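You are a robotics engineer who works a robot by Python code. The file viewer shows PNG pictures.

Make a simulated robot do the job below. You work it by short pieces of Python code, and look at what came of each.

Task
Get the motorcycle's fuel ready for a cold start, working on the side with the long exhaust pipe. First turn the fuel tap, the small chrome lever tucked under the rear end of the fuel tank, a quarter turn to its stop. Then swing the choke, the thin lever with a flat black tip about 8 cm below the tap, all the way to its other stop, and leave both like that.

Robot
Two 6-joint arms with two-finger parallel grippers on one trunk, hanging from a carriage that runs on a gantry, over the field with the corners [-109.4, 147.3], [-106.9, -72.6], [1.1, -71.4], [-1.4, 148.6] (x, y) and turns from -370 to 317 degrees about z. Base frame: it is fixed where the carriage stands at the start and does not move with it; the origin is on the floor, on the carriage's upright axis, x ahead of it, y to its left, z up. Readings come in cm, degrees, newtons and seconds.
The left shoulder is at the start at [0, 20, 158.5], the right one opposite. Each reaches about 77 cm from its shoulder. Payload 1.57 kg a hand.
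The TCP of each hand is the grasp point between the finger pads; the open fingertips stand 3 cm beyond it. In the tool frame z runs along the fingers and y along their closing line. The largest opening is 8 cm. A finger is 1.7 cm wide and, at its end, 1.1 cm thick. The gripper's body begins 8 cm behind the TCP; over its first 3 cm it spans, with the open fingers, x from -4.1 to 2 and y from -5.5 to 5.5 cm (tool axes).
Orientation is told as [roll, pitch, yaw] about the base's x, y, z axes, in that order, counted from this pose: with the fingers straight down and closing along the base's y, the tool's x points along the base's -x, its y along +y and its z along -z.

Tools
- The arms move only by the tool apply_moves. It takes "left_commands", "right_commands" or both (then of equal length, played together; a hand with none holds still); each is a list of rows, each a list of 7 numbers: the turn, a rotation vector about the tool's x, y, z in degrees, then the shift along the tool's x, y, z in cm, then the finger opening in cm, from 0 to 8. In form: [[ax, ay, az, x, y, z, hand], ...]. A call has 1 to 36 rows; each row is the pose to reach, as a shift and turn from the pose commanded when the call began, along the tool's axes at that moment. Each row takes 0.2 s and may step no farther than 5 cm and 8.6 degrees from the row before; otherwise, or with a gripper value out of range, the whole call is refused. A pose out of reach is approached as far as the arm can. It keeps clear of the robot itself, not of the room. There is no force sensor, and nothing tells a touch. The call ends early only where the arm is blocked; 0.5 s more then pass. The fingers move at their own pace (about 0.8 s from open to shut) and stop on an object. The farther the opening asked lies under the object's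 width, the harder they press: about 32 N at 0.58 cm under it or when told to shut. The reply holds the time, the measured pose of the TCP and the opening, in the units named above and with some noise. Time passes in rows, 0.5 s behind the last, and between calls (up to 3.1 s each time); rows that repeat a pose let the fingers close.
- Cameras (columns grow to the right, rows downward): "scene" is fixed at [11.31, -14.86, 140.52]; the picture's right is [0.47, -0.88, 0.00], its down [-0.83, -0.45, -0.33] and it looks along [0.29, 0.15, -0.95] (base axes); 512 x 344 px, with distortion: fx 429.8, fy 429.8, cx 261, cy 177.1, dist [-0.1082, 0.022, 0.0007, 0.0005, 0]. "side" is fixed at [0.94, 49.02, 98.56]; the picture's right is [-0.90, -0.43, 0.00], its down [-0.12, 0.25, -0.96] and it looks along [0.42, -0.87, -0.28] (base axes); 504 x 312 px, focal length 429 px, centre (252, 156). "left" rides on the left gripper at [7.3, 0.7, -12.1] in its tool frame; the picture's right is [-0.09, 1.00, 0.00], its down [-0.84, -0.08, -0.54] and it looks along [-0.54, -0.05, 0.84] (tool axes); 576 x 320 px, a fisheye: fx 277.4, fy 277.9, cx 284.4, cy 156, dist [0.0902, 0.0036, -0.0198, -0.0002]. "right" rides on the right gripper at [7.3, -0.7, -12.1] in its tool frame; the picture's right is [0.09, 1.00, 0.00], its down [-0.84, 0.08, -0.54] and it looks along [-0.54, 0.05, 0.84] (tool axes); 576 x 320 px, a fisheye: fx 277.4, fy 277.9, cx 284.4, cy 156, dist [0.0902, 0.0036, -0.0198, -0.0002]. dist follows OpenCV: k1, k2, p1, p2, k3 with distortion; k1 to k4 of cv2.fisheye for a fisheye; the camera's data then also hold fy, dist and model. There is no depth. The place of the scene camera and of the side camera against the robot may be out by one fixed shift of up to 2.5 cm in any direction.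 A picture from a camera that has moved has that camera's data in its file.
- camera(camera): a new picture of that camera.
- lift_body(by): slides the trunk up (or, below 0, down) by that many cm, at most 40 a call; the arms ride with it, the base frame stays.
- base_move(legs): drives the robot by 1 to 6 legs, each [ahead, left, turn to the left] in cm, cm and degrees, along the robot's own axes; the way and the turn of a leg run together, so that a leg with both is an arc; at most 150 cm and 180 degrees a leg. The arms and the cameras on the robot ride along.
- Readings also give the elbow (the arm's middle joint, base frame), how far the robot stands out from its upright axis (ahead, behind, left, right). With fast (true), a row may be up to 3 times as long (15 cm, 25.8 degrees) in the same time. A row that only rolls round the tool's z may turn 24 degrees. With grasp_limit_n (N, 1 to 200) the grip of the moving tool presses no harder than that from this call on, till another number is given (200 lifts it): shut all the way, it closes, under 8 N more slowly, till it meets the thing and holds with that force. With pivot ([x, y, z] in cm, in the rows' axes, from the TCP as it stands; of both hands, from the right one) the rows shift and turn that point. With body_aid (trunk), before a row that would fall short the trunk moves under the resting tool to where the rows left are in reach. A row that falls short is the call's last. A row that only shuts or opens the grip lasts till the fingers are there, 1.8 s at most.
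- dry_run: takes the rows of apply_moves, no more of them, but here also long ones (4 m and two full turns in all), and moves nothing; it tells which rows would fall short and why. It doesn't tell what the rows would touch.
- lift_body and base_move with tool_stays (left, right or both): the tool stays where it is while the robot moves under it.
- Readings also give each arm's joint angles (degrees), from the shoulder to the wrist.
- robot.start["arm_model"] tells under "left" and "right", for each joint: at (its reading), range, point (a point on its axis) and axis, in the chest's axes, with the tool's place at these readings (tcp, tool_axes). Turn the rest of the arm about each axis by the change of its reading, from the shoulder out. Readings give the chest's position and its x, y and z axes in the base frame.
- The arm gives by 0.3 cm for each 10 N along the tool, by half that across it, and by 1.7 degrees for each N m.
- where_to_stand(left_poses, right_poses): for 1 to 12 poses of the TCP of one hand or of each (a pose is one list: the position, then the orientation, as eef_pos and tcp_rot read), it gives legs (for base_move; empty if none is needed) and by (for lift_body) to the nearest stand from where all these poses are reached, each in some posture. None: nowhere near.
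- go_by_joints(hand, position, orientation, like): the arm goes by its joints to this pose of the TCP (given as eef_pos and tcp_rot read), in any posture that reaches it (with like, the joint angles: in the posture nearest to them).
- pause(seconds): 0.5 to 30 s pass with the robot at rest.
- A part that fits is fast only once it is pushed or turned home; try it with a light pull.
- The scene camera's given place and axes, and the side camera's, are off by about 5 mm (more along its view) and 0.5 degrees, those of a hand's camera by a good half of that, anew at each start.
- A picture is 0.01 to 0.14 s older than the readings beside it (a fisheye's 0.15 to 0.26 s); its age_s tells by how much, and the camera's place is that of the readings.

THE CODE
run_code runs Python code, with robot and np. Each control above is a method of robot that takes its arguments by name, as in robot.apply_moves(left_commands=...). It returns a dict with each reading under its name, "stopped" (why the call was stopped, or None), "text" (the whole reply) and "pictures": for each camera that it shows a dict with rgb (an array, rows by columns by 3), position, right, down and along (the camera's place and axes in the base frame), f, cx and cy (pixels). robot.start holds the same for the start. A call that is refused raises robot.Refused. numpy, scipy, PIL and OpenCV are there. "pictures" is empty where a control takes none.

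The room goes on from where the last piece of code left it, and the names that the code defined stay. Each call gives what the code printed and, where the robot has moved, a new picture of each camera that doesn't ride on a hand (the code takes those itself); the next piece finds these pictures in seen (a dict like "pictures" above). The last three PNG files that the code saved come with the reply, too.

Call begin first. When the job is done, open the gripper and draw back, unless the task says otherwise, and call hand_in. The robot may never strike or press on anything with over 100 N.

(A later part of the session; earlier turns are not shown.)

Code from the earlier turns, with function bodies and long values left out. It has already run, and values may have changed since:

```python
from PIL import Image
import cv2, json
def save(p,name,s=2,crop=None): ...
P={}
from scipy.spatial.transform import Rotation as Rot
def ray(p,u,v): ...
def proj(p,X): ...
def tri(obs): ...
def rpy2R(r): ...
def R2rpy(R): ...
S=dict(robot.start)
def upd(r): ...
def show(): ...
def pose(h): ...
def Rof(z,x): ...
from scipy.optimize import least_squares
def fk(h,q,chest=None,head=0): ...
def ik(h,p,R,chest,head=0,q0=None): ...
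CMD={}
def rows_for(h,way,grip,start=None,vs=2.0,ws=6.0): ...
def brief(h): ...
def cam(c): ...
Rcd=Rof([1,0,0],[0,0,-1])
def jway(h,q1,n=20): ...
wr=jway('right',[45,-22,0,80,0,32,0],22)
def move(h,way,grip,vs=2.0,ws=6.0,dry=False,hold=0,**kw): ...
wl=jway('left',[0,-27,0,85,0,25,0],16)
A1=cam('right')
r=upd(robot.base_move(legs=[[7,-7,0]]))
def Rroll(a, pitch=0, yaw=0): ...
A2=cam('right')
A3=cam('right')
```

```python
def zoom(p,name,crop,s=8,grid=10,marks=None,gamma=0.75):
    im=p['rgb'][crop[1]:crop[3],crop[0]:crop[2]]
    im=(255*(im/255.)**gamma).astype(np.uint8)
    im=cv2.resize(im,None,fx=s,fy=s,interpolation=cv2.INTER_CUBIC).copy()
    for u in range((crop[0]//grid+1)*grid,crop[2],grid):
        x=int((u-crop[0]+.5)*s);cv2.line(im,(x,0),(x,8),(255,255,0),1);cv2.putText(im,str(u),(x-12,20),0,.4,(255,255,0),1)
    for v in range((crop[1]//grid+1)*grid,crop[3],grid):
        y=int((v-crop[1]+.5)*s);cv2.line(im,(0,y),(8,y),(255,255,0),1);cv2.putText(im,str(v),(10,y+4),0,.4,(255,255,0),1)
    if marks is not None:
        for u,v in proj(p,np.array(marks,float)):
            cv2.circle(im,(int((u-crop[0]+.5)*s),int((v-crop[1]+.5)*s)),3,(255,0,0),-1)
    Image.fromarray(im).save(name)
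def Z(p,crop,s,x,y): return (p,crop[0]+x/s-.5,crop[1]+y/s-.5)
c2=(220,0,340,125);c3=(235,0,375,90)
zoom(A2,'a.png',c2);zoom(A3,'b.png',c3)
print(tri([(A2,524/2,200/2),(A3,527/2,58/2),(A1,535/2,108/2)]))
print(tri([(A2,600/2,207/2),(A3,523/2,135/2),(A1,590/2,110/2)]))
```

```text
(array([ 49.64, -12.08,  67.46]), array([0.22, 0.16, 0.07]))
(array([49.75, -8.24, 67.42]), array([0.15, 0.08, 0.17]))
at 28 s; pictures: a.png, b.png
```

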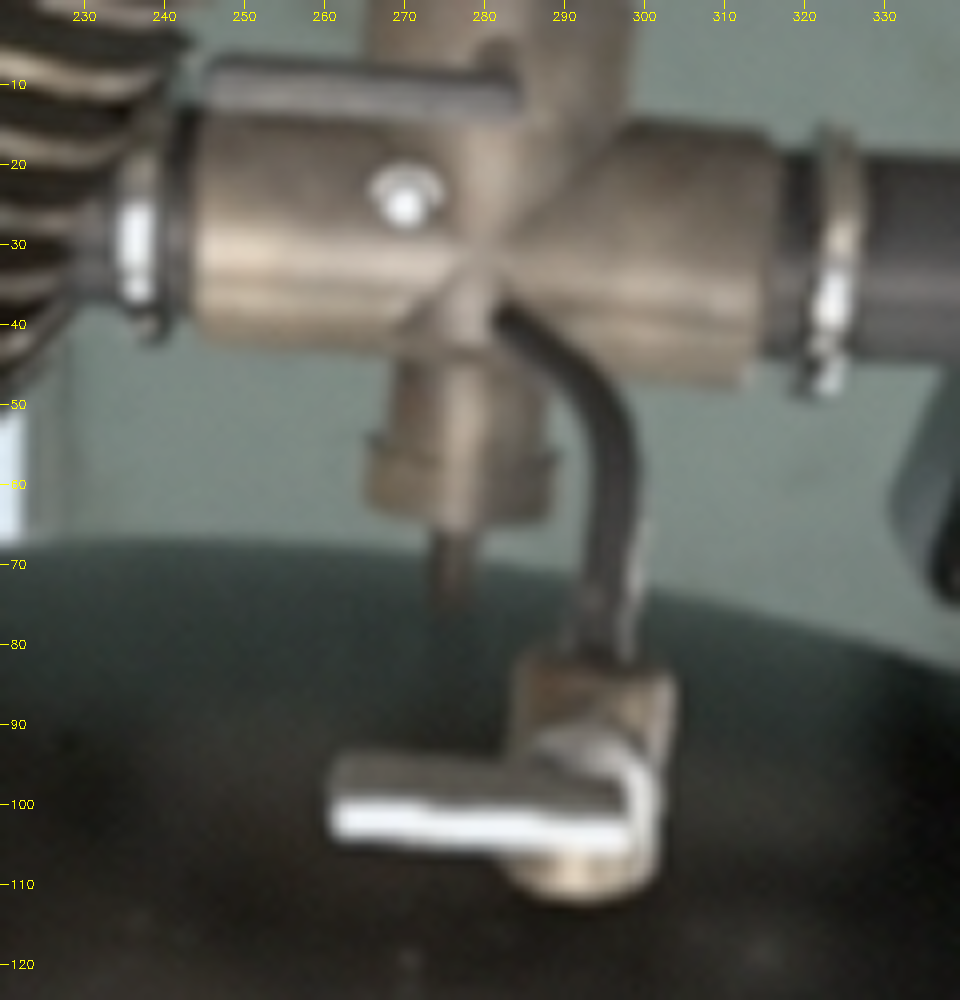

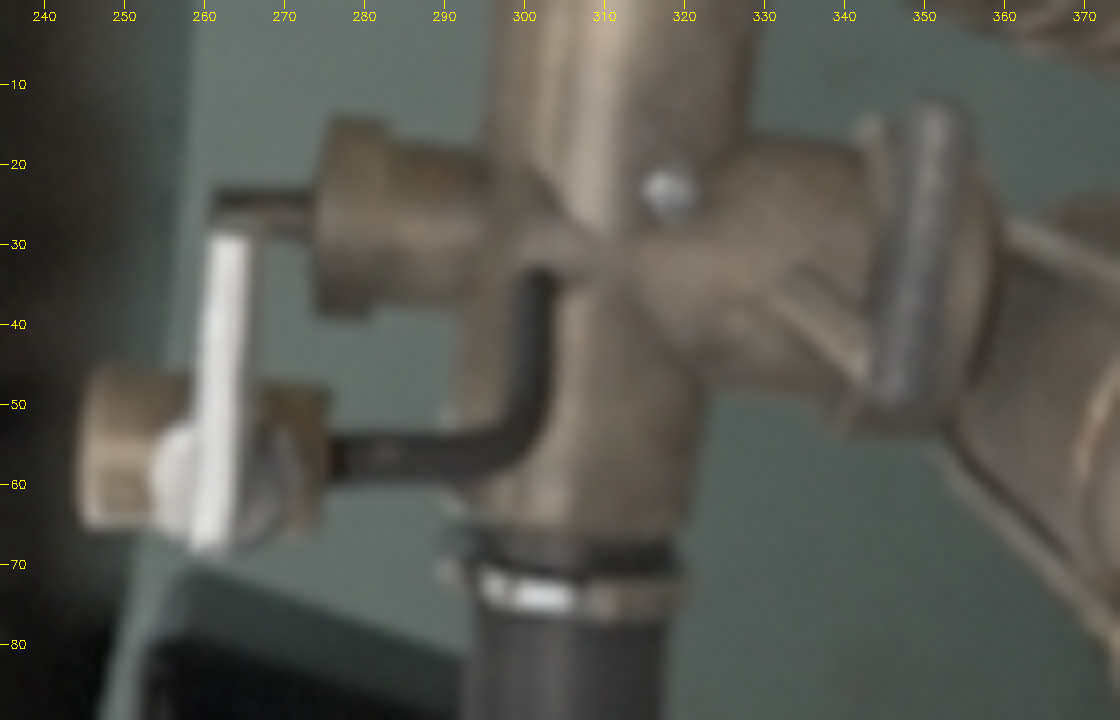

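```python
print('choke front',tri([(A2,245.5,9.5),(A3,351.5,12.5)]))
print('choke rear',tri([(A2,284.5,11.5),(A3,346.5,50)]))
print('rod base',tri([(A2,281.5,6.5),(A3,333.5,35)]))
print('screw',tri([(A2,270,24),(A3,318,23)]))
print('peg top',tri([(A3,838/2,145/2),(P['right'],647/2,243/2),(P['left'],458/2,243/2)]), tri([(A3,838/2,145/2),(P['right'],647/2,285/2),(P['left'],457/2,288/2)]))
print('box corner',tri([(A2,762/2,278/2),(A1,697/2,160/2),(P['left'],528/2,362/2)]))
print('stripe',tri([(A2,625/2,349/2),(A1,611/2,225/2),(A3,353/2,178/2)]))
move('right',[((41,-8,70),Rroll(-90))],6)
B1=cam('right')
move('right',[((41,-11,62),Rroll(-90,0,22))],6)
B2=cam('right')
save(B1,'a.png');save(B2,'b.png')
```

```text
choke front (array([ 52.47, -14.44,  58.93]), array([0.21, 0.21]))
choke rear (array([ 52.25, -10.56,  58.84]), array([0.2, 0.2]))
rod base (array([ 61.09, -10.86,  58.8 ]), array([0.25, 0.25]))
screw (array([ 60.8 , -12.18,  61.13]), array([0.23, 0.23]))
peg top (array([43.18, -9.91, 53.3 ]), array([1.84, 1.38, 2.36])) (array([48.59, -9.68, 51.61]), array([0.5 , 0.49, 0.55]))
box corner (array([46.21, -0.3 , 68.98]), array([0.03, 0.49, 0.49]))
stripe (array([49.04, -5.76, 75.85]), array([0.19, 0.16, 0.15]))
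right pos [40.99 -8.02 70.11] err [-0.01 -0.02  0.11] [-0.1  0.1 -0.1] open 6.01 q [39.3, -10.5, 0.0, 83.2, 19.3, 18.1, -108.6] stopped None
right pos [ 41.11 -11.03  62.27] err [ 0.11 -0.03  0.27] [ 0.07 -0.19  0.  ] open 6.01 q [69.4, 11.8, 0.0, 30.6, -54.5, 62.4, -56.7] stopped None
at 31 s; pictures: scene, side, a.png, b.png
```

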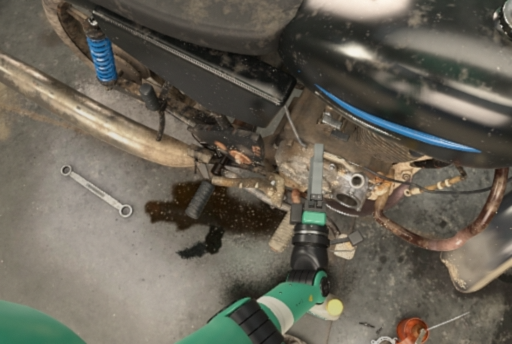

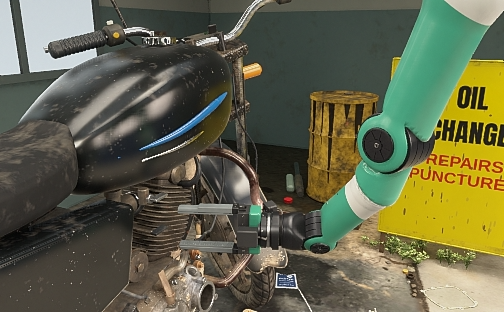

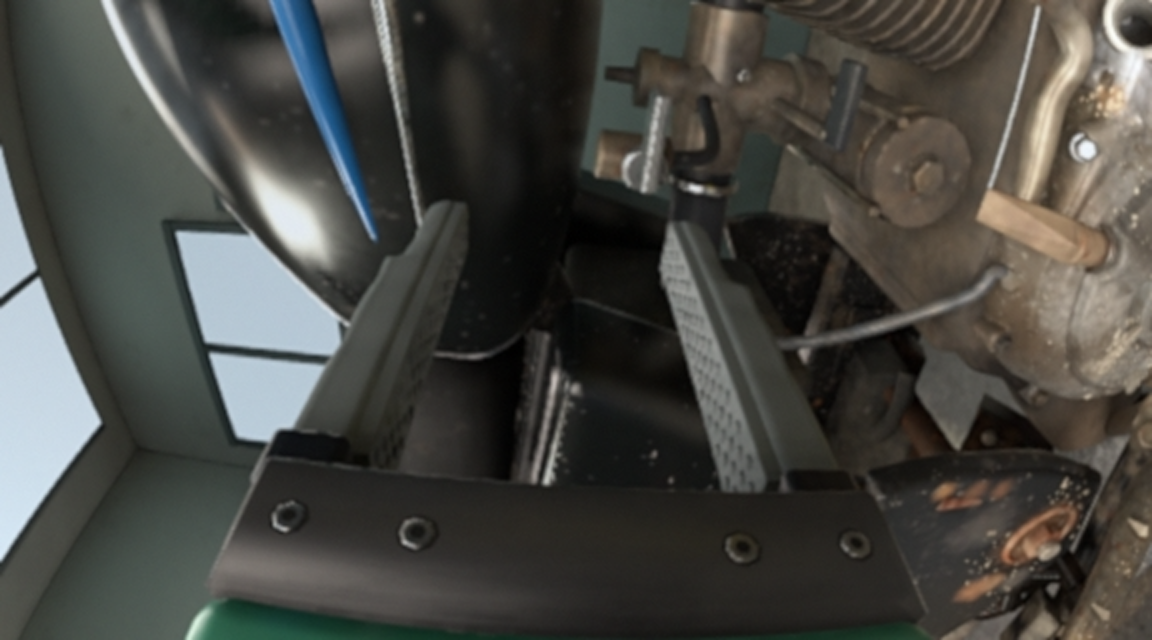

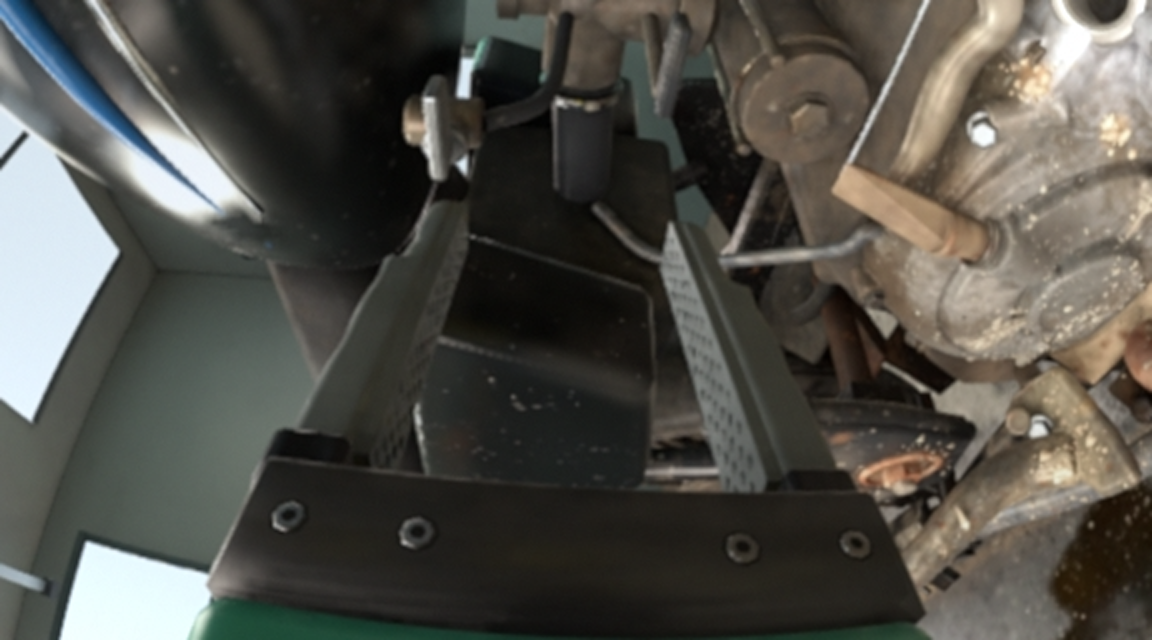

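```python
zoom(B1,'a.png',(290,15,445,110),7);zoom(B2,'b.png',(190,0,360,100),7)
```

```text
at 31 s; pictures: a.png, b.png
```

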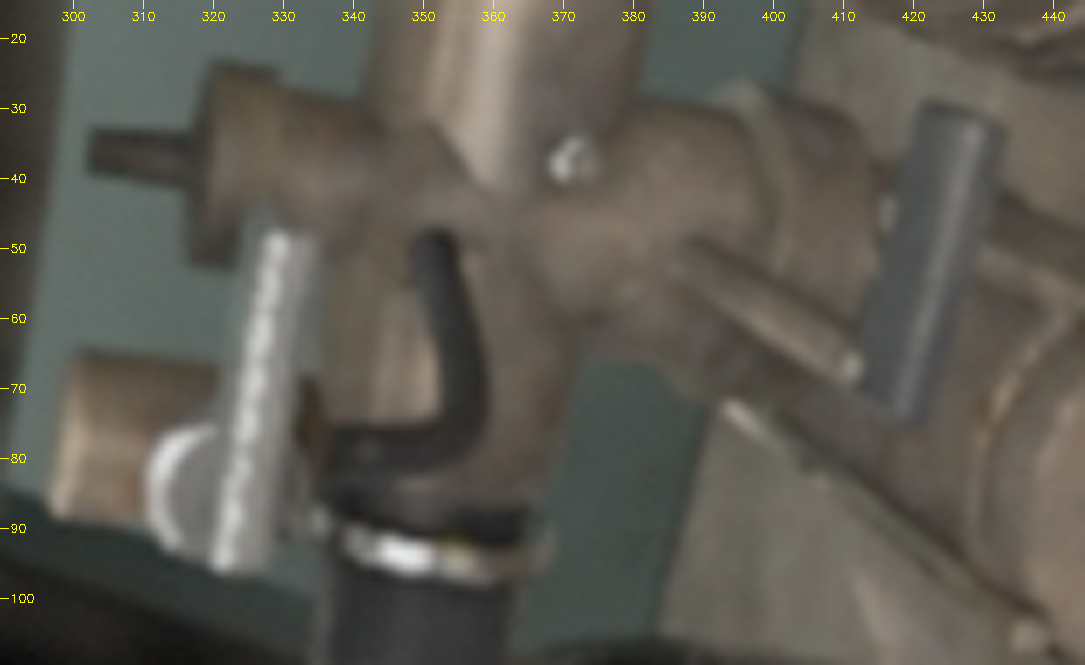

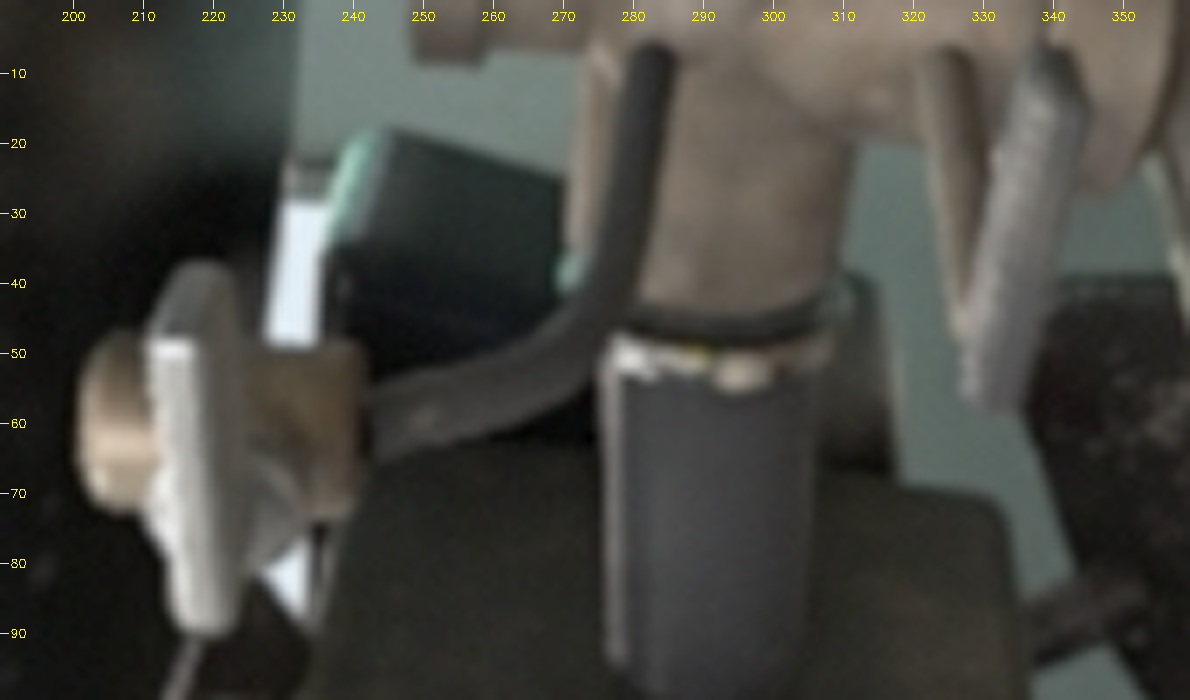

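```python
tf=tri([(A2,261,101.8),(A3,263,29),(B1,329.5,48),(B2,214,49.5)]);print('tap front',tf)
tr=tri([(A2,298,104),(A3,260.5,68),(B1,322,96),(B2,216.5,88)]);print('tap rear',tr)
print('tap front inner',tri([(A2,262,94),(B2,218.5,37.5)]))
print('hub',tri([(A2,293,99),(A3,262,60),(B1,321.5,85),(B2,222,73)]))
print('choke front',tri([(A2,245.5,10),(A3,351.5,12.5),(B1,430,31),(B2,340,14)]))
print('choke rear',tri([(A2,284.5,12),(A3,346.5,50),(B1,420,75),(B2,332,57)]))
print('rod base',tri([(A2,281.5,6.5),(A3,333.5,35),(B1,387,51),(B2,324,7)]))
print('rod end',tri([(A3,343,45),(B1,412,67),(B2,328,47)]))
print('peg top',tri([(A3,838/2,145/2),(B1,985/2,203/2),(B2,842/2,178/2)]))
print('peg base',tri([(A3,955/2,182/2),(B1,1102/2,248/2),(B2,985/2,242/2)]))
print('tap body top',tri([(A2,292,110),(A3,245,56),(B1,299,77),(B2,202,60)]))
```

```text
tap front (array([ 48.34, -12.09,  67.35]), array([0.35, 0.16, 0.19, 0.24]))
tap rear (array([48.5 , -8.5 , 67.39]), array([0.36, 0.12, 0.12, 0.17]))
tap front inner (array([ 49.3 , -12.27,  66.89]), array([0.26, 0.26]))
hub (array([49.78, -8.94, 67.32]), array([0.31, 0.18, 0.14, 0.19]))
choke front (array([ 50.76, -14.28,  59.13]), array([0.39, 0.3 , 0.08, 0.26]))
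choke rear (array([ 50.78, -10.6 ,  58.99]), array([0.33, 0.28, 0.03, 0.17]))
rod base (array([ 59.31, -10.83,  59.  ]), array([0.47, 0.25, 0.11, 0.27]))
rod end (array([ 51.43, -10.95,  59.5 ]), array([0.08, 0.12, 0.2 ]))
peg top (array([49.1 , -9.89, 51.82]), array([0.02, 0.09, 0.08]))
peg base (array([46.76, -9.78, 45.77]), array([0.15, 0.02, 0.15]))
tap body top (array([51.25, -8.91, 69.16]), array([0.24, 0.18, 0.01, 0.1 ]))
at 31 s; pictures: none, as the robot has not moved
```

```python
move('right',[((40,-10,66),Rroll(-45,0,0))],6)
B3=cam('right')
move('right',[((40,-10,63.5),Rroll(0,0,0))],6)
B4=cam('right')
move('right',[((39,-13,66),Rroll(90,0,0))],6,ws=8)
B5=cam('right')
move('right',[((39,-13,70),Rroll(90,10,-12))],6,ws=8)
B6=cam('right')
save(B4,'a.png');save(B5,'b.png');save(B6,'c.png')
```

```text
right pos [ 40.03 -10.13  66.13] err [ 0.03 -0.13  0.13] [ 0.2   0.07 -0.03] open 6.01 q [45.5, -8.1, 0.0, 69.8, -1.0, 28.3, -43.9] stopped None
right pos [40.09 -9.97 63.49] err [ 0.09  0.03 -0.01] [ 0.17 -0.11 -0.1 ] open 6.01 q [45.3, -3.7, 0.0, 56.8, -0.4, 36.9, 0.5] stopped None
right pos [ 39.1  -13.02  66.17] err [ 0.1  -0.02  0.17] [0.2 0.2 0.2] open 6.01 q [55.4, -9.5, 0.0, 71.3, -21.7, 29.6, 109.2] stopped None
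right pos [ 39.1  -13.04  68.62] err [ 0.1  -0.04 -1.38] [-0.25 -3.91  4.98] open 6.01 q [46.1, -14.3, 0.0, 88.4, 31.5, 11.4, 60.0] stopped None
clock: 39.5
left_eef_pos: [-7.97, 39.1, 64.07]
left_tcp_rot: [0.3, -83.1, 45.1]
left_opening: 8.02
left_joint angles: [-0.9, -26.9, 0.0, 84.5, 2.6, 25.7, -2.3]
left_elbow: [-36.55, 10.62, 81.92]
right_eef_pos: [39.1, -13.04, 68.62]
right_tcp_rot: [83.9, 0.4, -97.0]
right_opening: 6.01
right_joint angles: [46.1, -14.3, 0.0, 88.4, 31.5, 11.4, 60.0]
right_elbow: [-4.79, -9.85, 80.35]
right hand out of reach, approached as far as the arm can: row 2 (row 2: the arm can't take that pose from this posture; short by 1.6 cm and 6.0 degrees)
right joints allow a turn about the tool's z of: [110.0, -230.0]
trunk travel left (down, up): [-10.7, 52.9]
robot x, y, heading: [-14.98, 4.13, 45.0]
stands out: [32.7, 17.0, 26.4, 53.4]
chest position: [-14.62, 4.0, 110.79]
chest axes: [[0.7056, 0.7086, 0.0001], [-0.7086, 0.7056, 0.0], [-0.0001, 0.0, 1.0]]
at 39 s; pictures: scene, side, a.png, b.png, c.png
```

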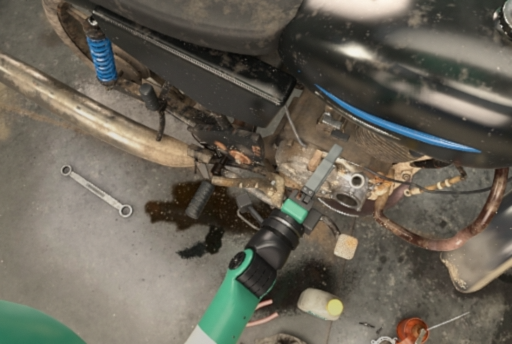

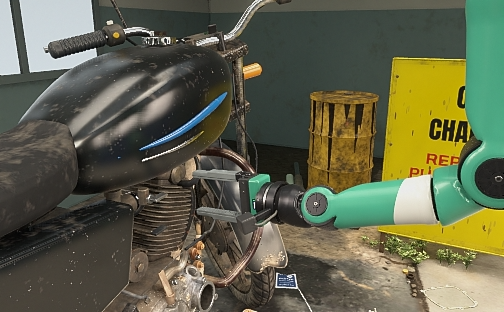

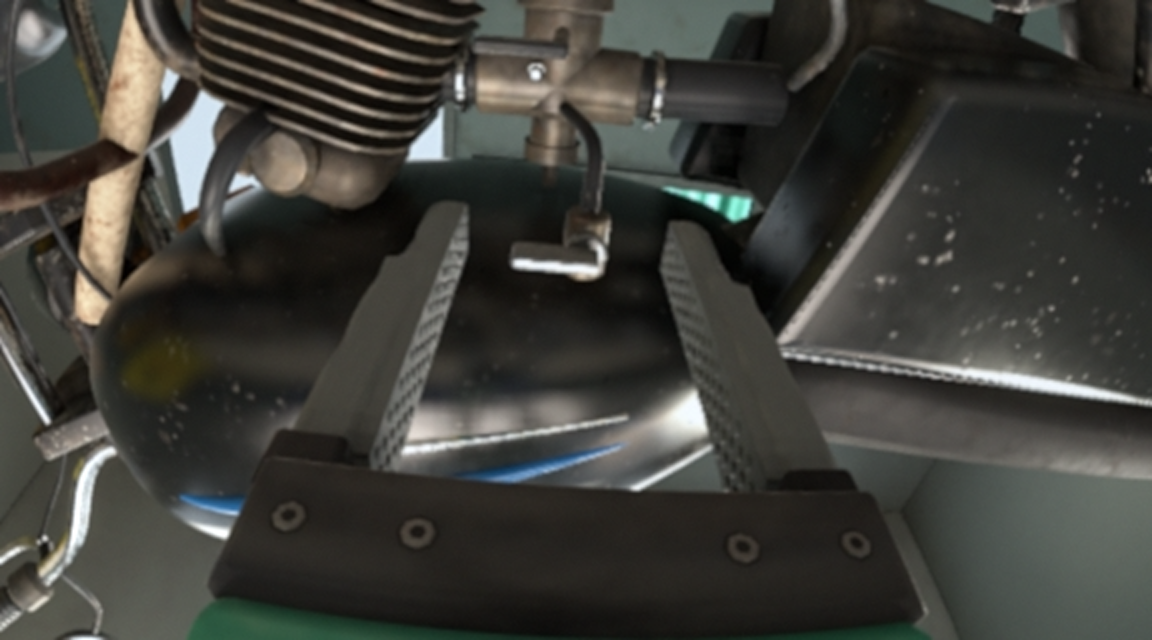

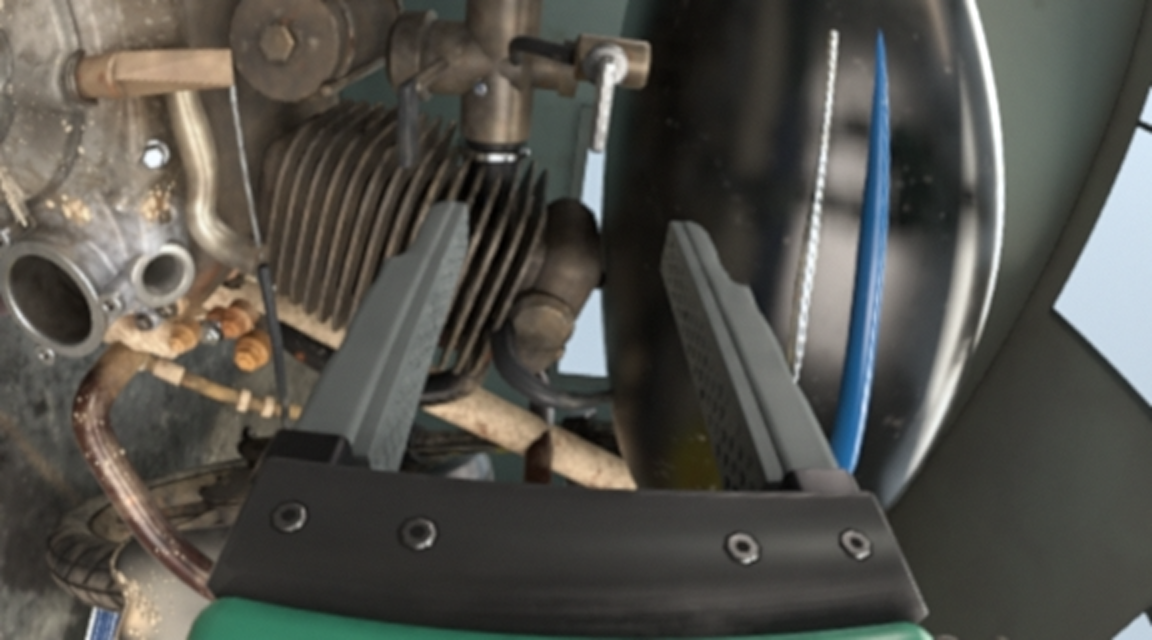

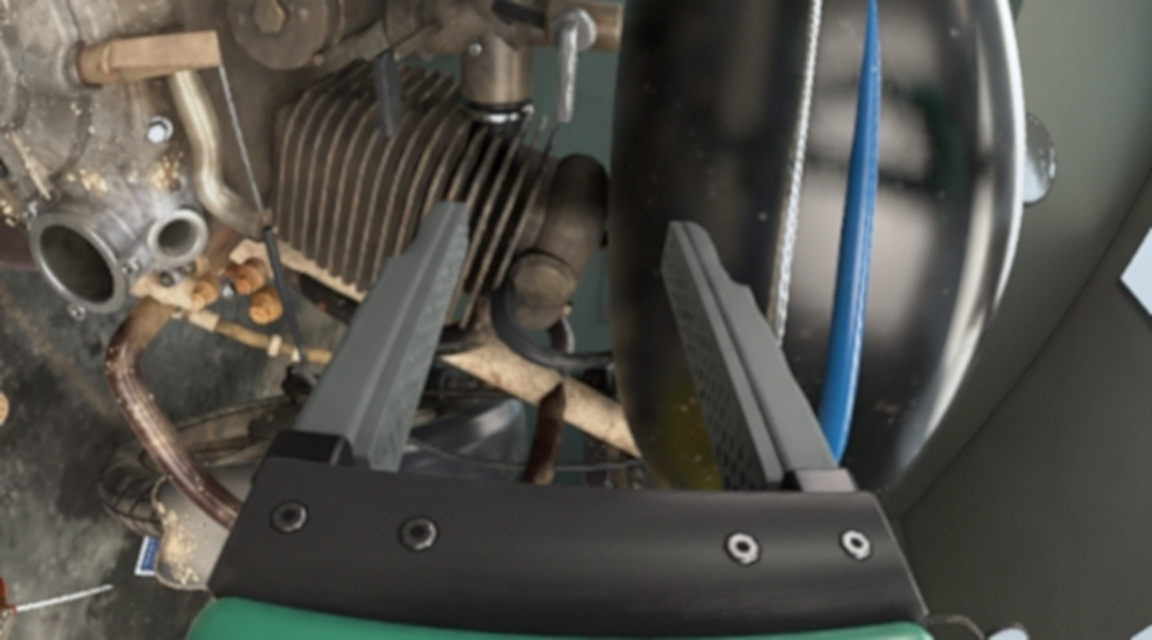

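```python
zoom(B4,'a.png',(220,0,340,150),7);zoom(B5,'b.png',(190,5,335,95),8);zoom(B3,'c.png',(230,0,370,130),7)
```

```text
at 39 s; pictures: a.png, b.png, c.png
```

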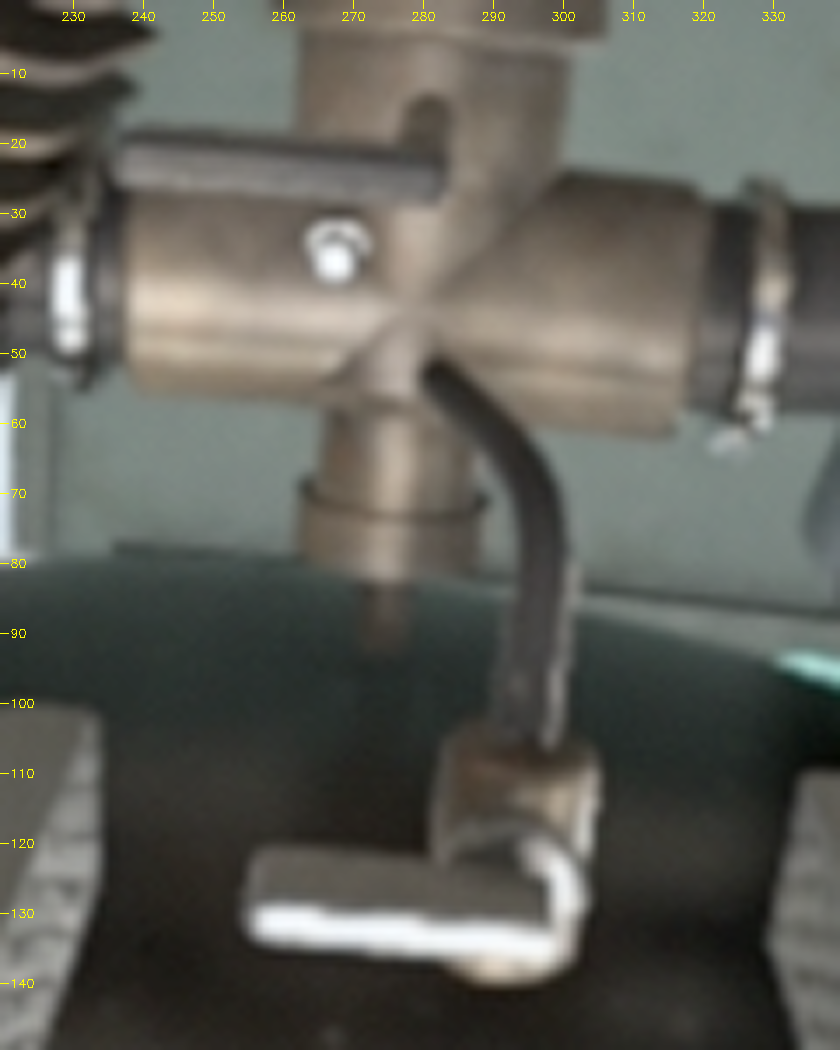

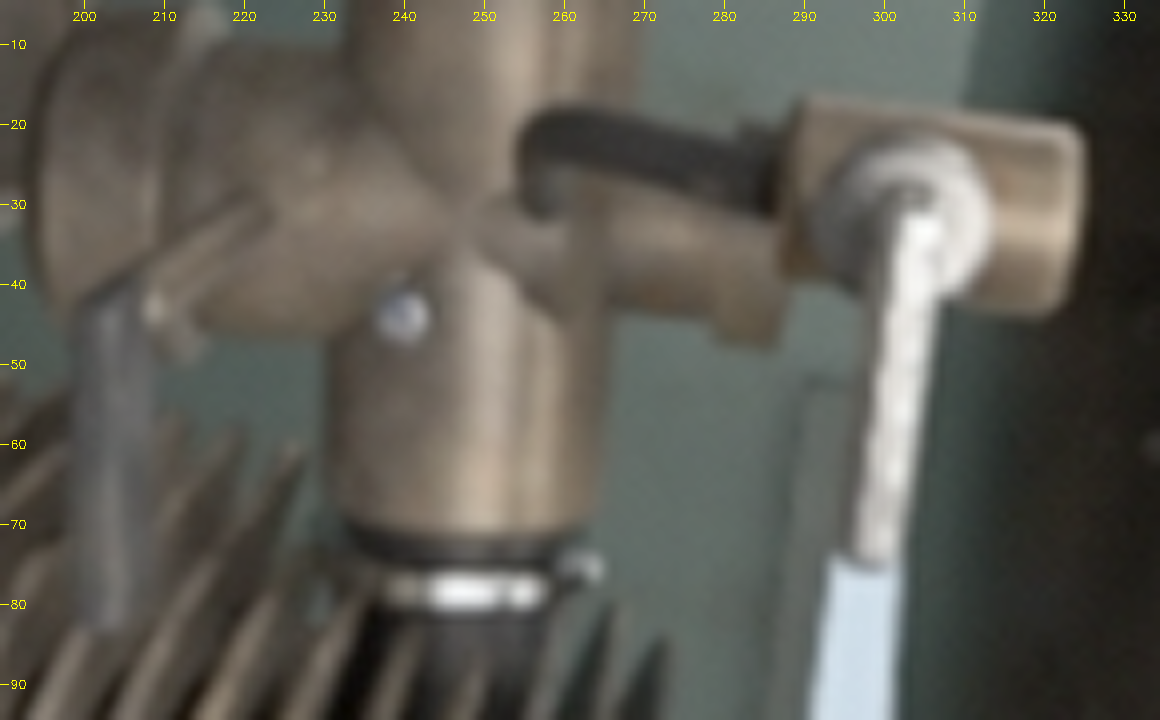

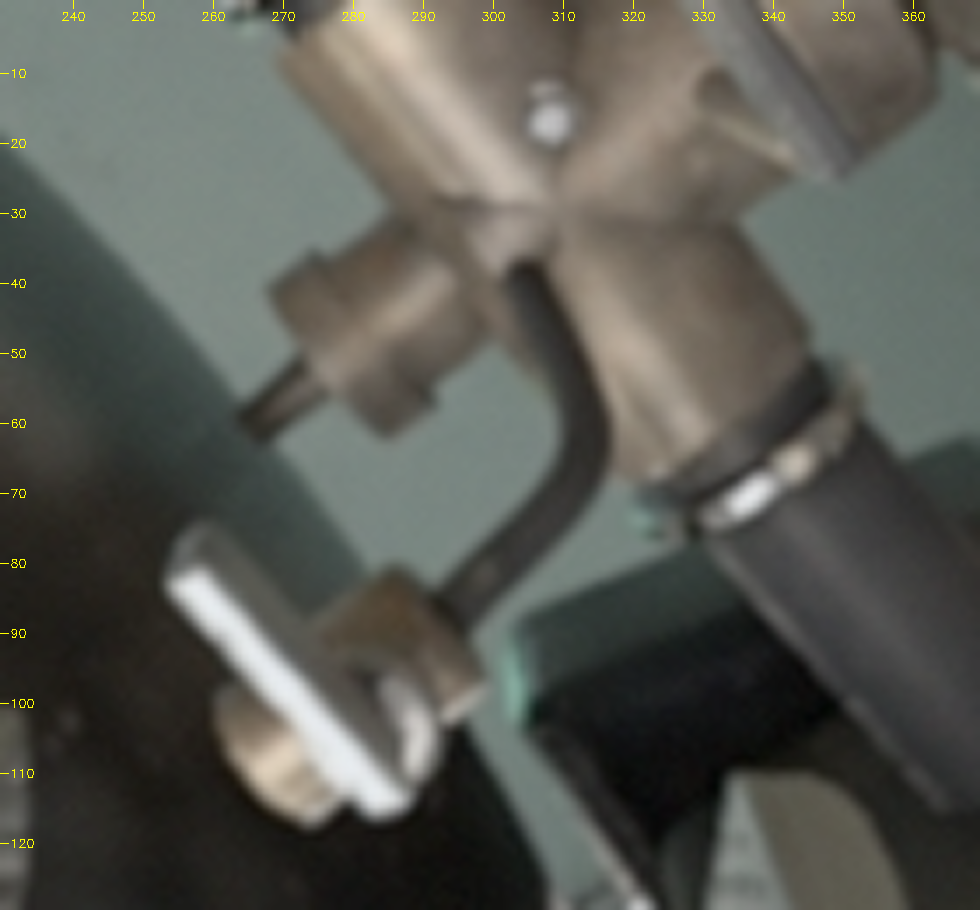

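```python
V=dict(A1=A1,A2=A2,A3=A3,B1=B1,B2=B2,B3=B3,B4=B4,B5=B5,B6=B6)
obs={
'tapF':dict(A2=(261,101.8),A3=(263,29),B1=(329.5,48),B2=(214,49.5),B3=(255,81.5),B4=(255.3,131.3),B5=(299,75.5)),
'tapR':dict(A2=(298,104),A3=(260.5,68),B1=(322,96),B2=(216.5,89),B3=(285.5,115),B4=(298.5,135),B5=(304,30.5)),
'screw':dict(A2=(270.2,24),A3=(318,23),B1=(371.3,37.5),B3=(308,16.3),B4=(267.6,35.6),B5=(239.6,43.8),B6=(237,24)),
'chF':dict(A2=(245.5,10.5),A3=(351.5,12.5),B1=(430,31),B2=(340,14),B4=(236.5,23.5),B5=(201.5,83.5)),
'chR':dict(A2=(284.5,12),A3=(346.5,50),B1=(420,75),B2=(332,57),B4=(283,26),B3=(348.5,24),B5=(201.5,43)),
'rodB':dict(A2=(281.5,7),A3=(333.5,35),B1=(387,51),B2=(324,7),B4=(280.5,16.5),B3=(332,12.5),B5=(221.5,31)),
'bolt':dict(A3=(465.5,44.5),B1=(541.5,73.5),B2=(490.5,64),B5=(76.5,77),B6=(79,65)),
'nut':dict(A3=(399.5,63),B1=(462.5,88),B2=(403,58),B5=(139,20.5),B6=(135,7)),
'stripeW':dict(A1=(305,112),A2=(312,174),A3=(176,89),B4=(313,208.5),B5=(416.5,15),B2=(131,109)),
'cabletop':dict(A3=(261,25.5),B1=(302.5,36),B3=(265,61),B4=(274.5,92)),
}
def corr(p,x):
    Rc=np.stack([p['right'],p['down'],p['along']],1);q=dict(p)
    R2=Rc@Rot.from_rotvec(np.radians(x[3:6])).as_matrix()
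    q['position']=np.array(p['position'])+Rc@x[:3];q['right'],q['down'],q['along']=R2.T
    return q
names=list(obs)
X0=np.array([tri([(V[k],*uv) for k,uv in obs[n].items()])[0] for n in names])
def res(x):
    r=[x[:3]/.3,x[3:6]/.4];X=x[6:].reshape(-1,3);C={k:corr(p,x) for k,p in V.items()}
    for n,Xi in zip(names,X):
        for k,uv in obs[n].items(): r.append((proj(C[k],Xi)[0]-uv)/1.0)
    return np.concatenate(r)
x0=np.r_[np.zeros(6),X0.ravel()];print('rms0',np.sqrt(np.mean(res(x0)[6:]**2)))
s=least_squares(res,x0,loss='soft_l1');MC=s.x[:6];print('mount',MC,'rms',np.sqrt(np.mean(res(s.x)[6:]**2)))
for n,a,b in zip(names,X0,s.x[6:].reshape(-1,3)): print(n,a,b)
print(np.sqrt(np.diag(np.linalg.inv(s.jac.T@s.jac)))[:12])
p,R=pose('right')
pts=[p+R@np.array([a,b,c]) for a in(-.85,.85) for b in(-3,3) for c in(3,0,-3)]
zoom(corr(B6,MC),'a.png',(170,80,400,240),5,marks=pts)
```

```text
rms0 1.8467656746854744
mount [ 0.01  0.19 -0.71 -0.81  0.31 -0.02] rms 1.0554136785112225
tapF [ 48.54 -12.08  67.35] [ 47.8  -12.    67.35]
tapR [48.54 -8.48 67.37] [47.73 -8.43 67.36]
screw [ 59.71 -12.06  61.05] [ 58.15 -11.94  61.19]
chF [ 50.97 -14.19  59.01] [ 50.17 -14.18  59.01]
chR [ 51.01 -10.54  58.95] [ 50.22 -10.49  58.94]
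rodB [ 59.62 -10.76  58.92] [ 58.49 -10.69  58.98]
bolt [ 49.34 -13.41  46.88] [ 48.64 -13.57  46.8 ]
nut [54.59 -9.09 51.4 ] [53.76 -9.18 51.41]
stripeW [48.22 -5.96 75.38] [47.48 -5.85 75.53]
cabletop [ 61.93 -10.87  68.55] [ 60.09 -10.7   68.37]
[0.09 0.16 0.16 0.27 0.23 0.24 0.18 0.04 0.05 0.18 0.05 0.04]
at 39 s; pictures: a.png
```

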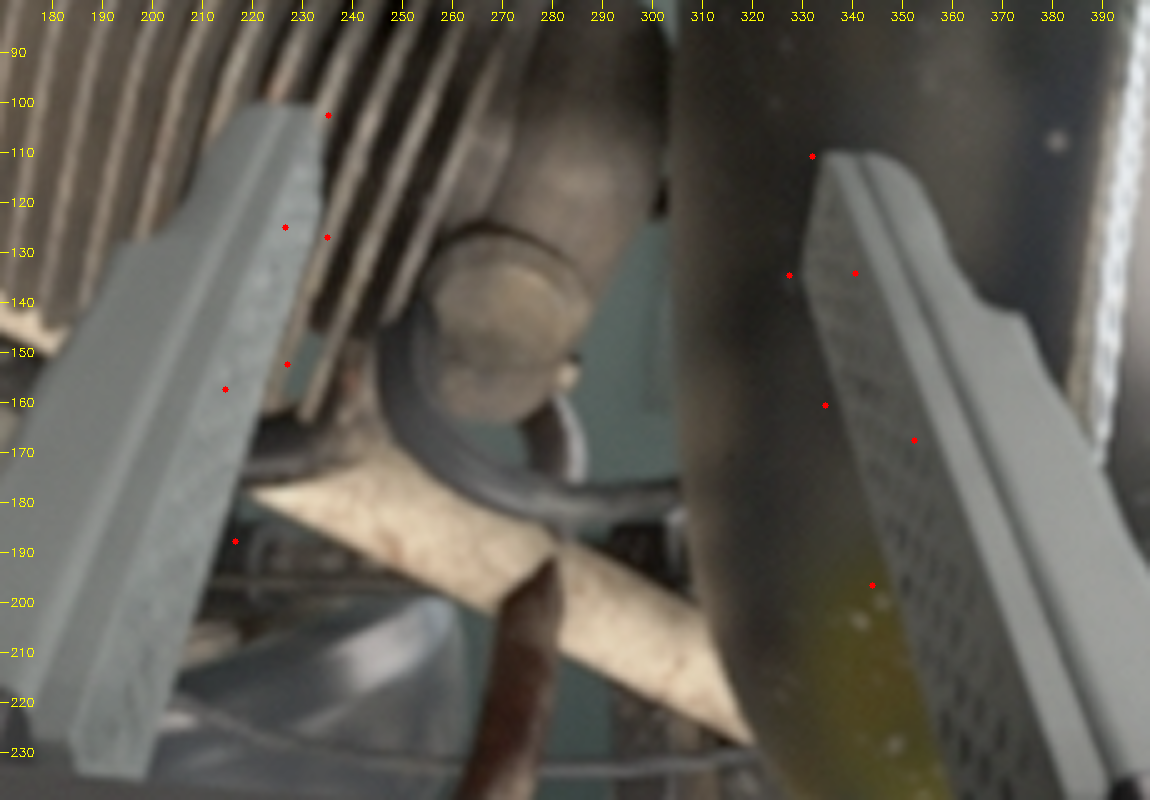

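```python
pB6,RB6=pose('right')
ft=[((1,-1),(232.5,100.5)),((-1,-1),(234,124)),((1,1),(334.5,110)),((-1,1),(330,134))]
def res2(x):
    r=list(res(x[:-2]));c=corr(B6,x)
    for (a,b),uv in ft: r+=list((proj(c,pB6+RB6@np.array([a*x[-2],b*3.0,x[-1]]))[0]-uv)/0.7)
    r+=[(x[-2]-.85)/.1,(x[-1]-3)/.1]
    return np.array(r)
s=least_squares(res2,np.r_[x0,.85,3],loss='soft_l1');MC=s.x[:6];print('mount',MC,s.x[-2:],'rms',np.sqrt(np.mean(res2(s.x)[6:]**2)))
PT=dict(zip(names,s.x[6:-2].reshape(-1,3)))
for n in names:
    print(n,PT[n],{k:tuple((proj(corr(V[k],MC),PT[n])[0]-uv).round(1).tolist()) for k,uv in obs[n].items()})
print(res2(s.x)[-10:])
```

```text
mount [-0.05  0.38 -0.54 -0.4   0.52 -0.24] [0.84 2.97] rms 1.1744195405491566
tapF [ 47.64 -11.97  67.34] {'A2': (1.6, 0.7), 'A3': (0.4, -0.8), 'B1': (1.5, -0.3), 'B2': (-2.4, -0.9), 'B3': (2.2, 1.0), 'B4': (-0.9, 0.1), 'B5': (-0.1, -0.8)}
tapR [47.61 -8.42 67.33] {'A2': (0.8, 1.6), 'A3': (0.1, -0.9), 'B1': (1.0, -0.6), 'B2': (-0.4, -0.0), 'B3': (1.4, 0.1), 'B4': (-1.5, -0.0), 'B5': (0.4, -1.5)}
screw [ 58.14 -11.97  61.21] {'A2': (0.9, 1.1), 'A3': (0.6, -0.2), 'B1': (0.0, -0.9), 'B3': (1.2, 0.8), 'B4': (-1.5, -0.5), 'B5': (0.2, 0.0), 'B6': (0.2, -0.1)}
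chF [ 50.03 -14.17  59.09] {'A2': (1.1, 0.5), 'A3': (2.2, 0.4), 'B1': (-0.2, 1.1), 'B2': (-0.4, -0.3), 'B4': (-2.1, -1.0), 'B5': (1.3, 0.4)}
chR [ 50.04 -10.53  59.01] {'A2': (0.9, 1.2), 'A3': (1.2, -0.3), 'B1': (-1.3, -0.4), 'B2': (-2.1, 0.1), 'B4': (-1.9, -1.1), 'B3': (2.6, 0.2), 'B5': (-0.5, 0.2)}
rodB [ 58.43 -10.72  59.01] {'A2': (1.4, 0.9), 'A3': (0.5, -0.3), 'B1': (-0.1, -0.3), 'B2': (-0.7, -0.2), 'B4': (-0.9, -1.3), 'B3': (0.4, 0.9), 'B5': (-0.4, 0.2)}
bolt [ 48.45 -13.63  47.04] {'A3': (1.4, 0.4), 'B1': (-1.3, 0.1), 'B2': (-0.2, -0.1), 'B5': (0.6, 3.6), 'B6': (-0.8, -0.5)}
nut [53.62 -9.27 51.52] {'A3': (0.4, 0.8), 'B1': (-0.6, -0.1), 'B2': (-0.8, -0.3), 'B5': (-0.6, 2.3), 'B6': (-0.2, -0.5)}
stripeW [47.39 -5.82 75.41] {'A1': (-1.9, -0.8), 'A2': (0.8, 0.8), 'A3': (0.5, -0.7), 'B4': (-0.1, 0.5), 'B5': (-0.7, -3.1), 'B2': (-3.2, -0.1)}
cabletop [ 60.17 -10.69  68.37] {'A3': (-0.0, -0.6), 'B1': (-0.3, 0.0), 'B3': (1.6, 1.9), 'B4': (-1.4, -0.4)}
[ 3.27  0.83  0.65  2.47 -2.84 -0.21 -3.22 -0.46 -0.09 -0.28]
at 39 s; pictures: none, as the robot has not moved
```

```python
MC=np.array([0,0.2,-0.35,-0.4,0.3,-0.1])
move('right',[((39,-11,66),Rroll(90))],3,vs=1,ws=2)
move('right',[((39,-10.9,67.35),Rroll(-90))],2.4,ws=8)
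move('right',[((43,-10.9,67.35),Rroll(-90))],2.4,vs=1)
C1=cam('right');save(C1,'a.png');zoom(C1,'b.png',(220,40,350,160),7)
zoom(cam('side'),'c.png',(120,170,230,250),9)
```

```text
right pos [ 38.96 -10.99  65.77] err [-0.04  0.01 -0.23] [-0.1 -0.3  0.1] open 3.0 q [48.5, -9.5, 0.0, 69.9, -6.9, 30.0, 96.0] stopped None
right pos [ 39.02 -11.1   67.32] err [ 0.02 -0.2  -0.03] [ 0.1 -0.1  0.1] open 2.39 q [48.6, -11.2, 0.0, 75.4, -8.1, 26.1, -82.7] stopped None
right pos [ 43.   -10.98  67.17] err [ 0.   -0.08 -0.18] [ 0.  -0.1  0.1] open 2.39 q [47.7, -3.8, 0.0, 68.3, -6.1, 25.9, -84.4] stopped None
at 47 s; pictures: scene, side, a.png, b.png, c.png
```

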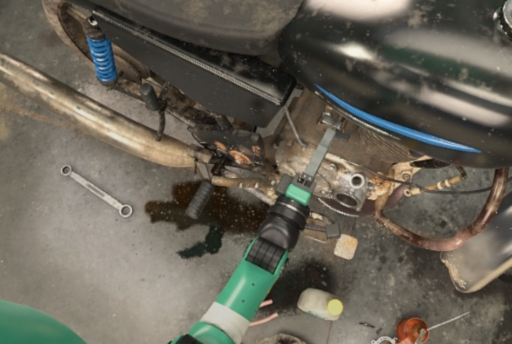

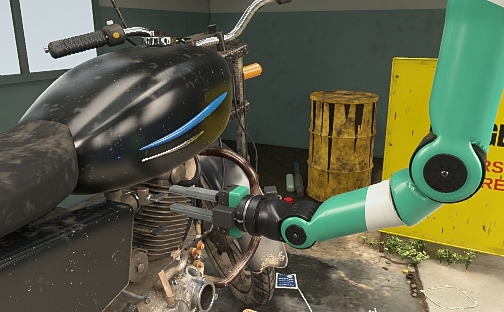

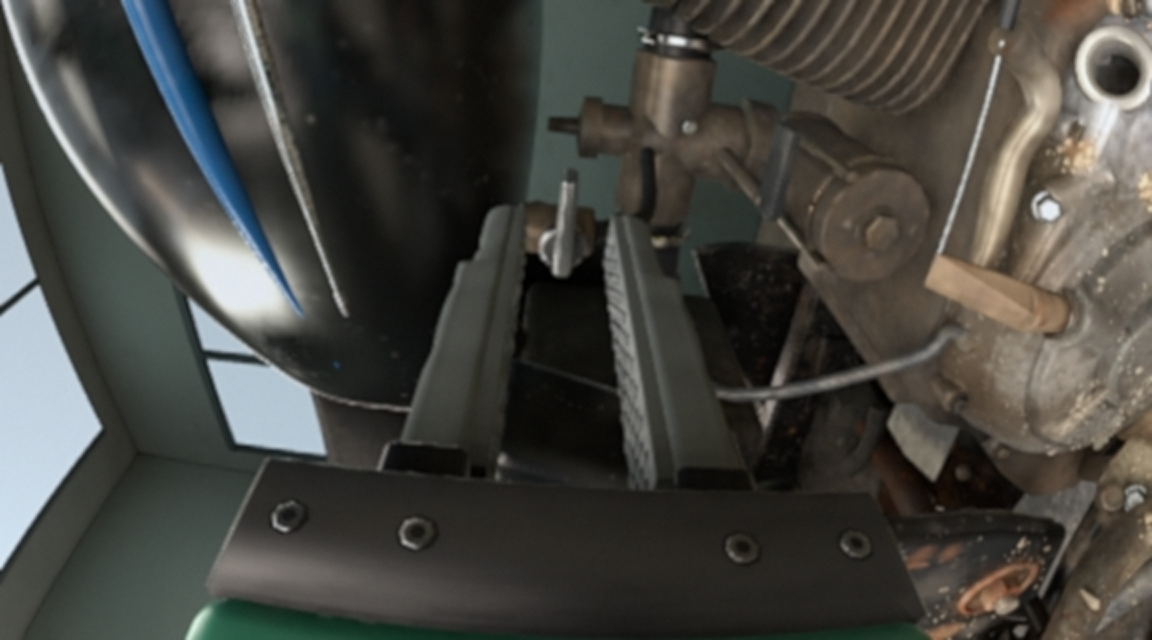

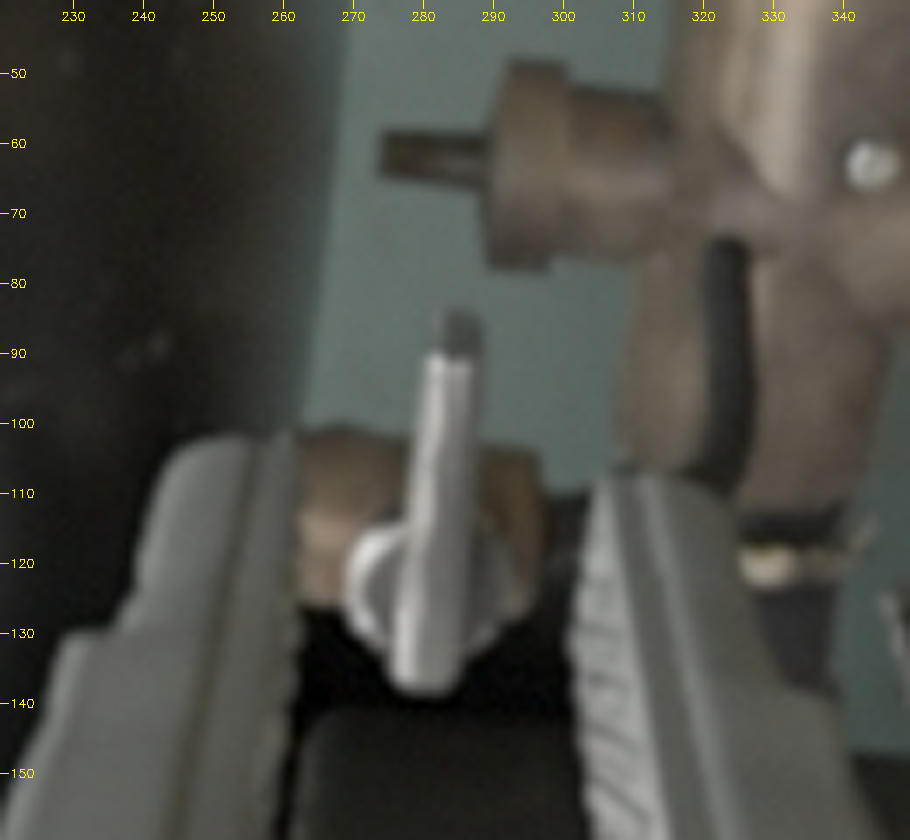

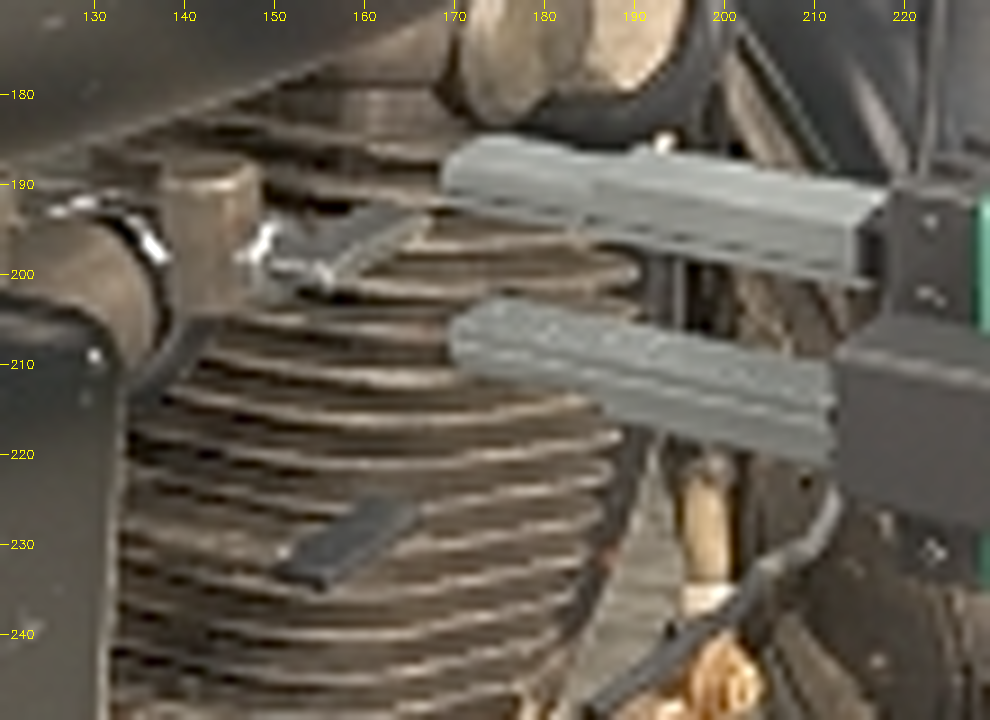

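```python
move('right',[((46.1,-10.8,67.35),Rroll(-90))],2.4,vs=.6)
move('right',[((46.1,-10.8,67.35),Rroll(-90))],0,hold=7,grasp_limit_n=15)
C2=cam('right');zoom(C2,'b.png',(220,50,350,170),7)
zoom(cam('side'),'c.png',(120,170,230,250),9)
```

```text
right pos [ 46.05 -10.89  67.27] err [-0.05 -0.09 -0.08] [ 0.  -0.1  0.1] open 2.39 q [47.2, 2.4, 0.0, 61.0, -4.7, 26.8, -85.6] stopped None
right pos [ 46.07 -10.88  67.3 ] err [-0.03 -0.08 -0.05] [ 0.1  0.1 -0.1] open 0.55 q [47.2, 2.4, 0.0, 61.3, -4.7, 26.4, -85.7] stopped None
at 52 s; pictures: scene, side, b.png, c.png
```

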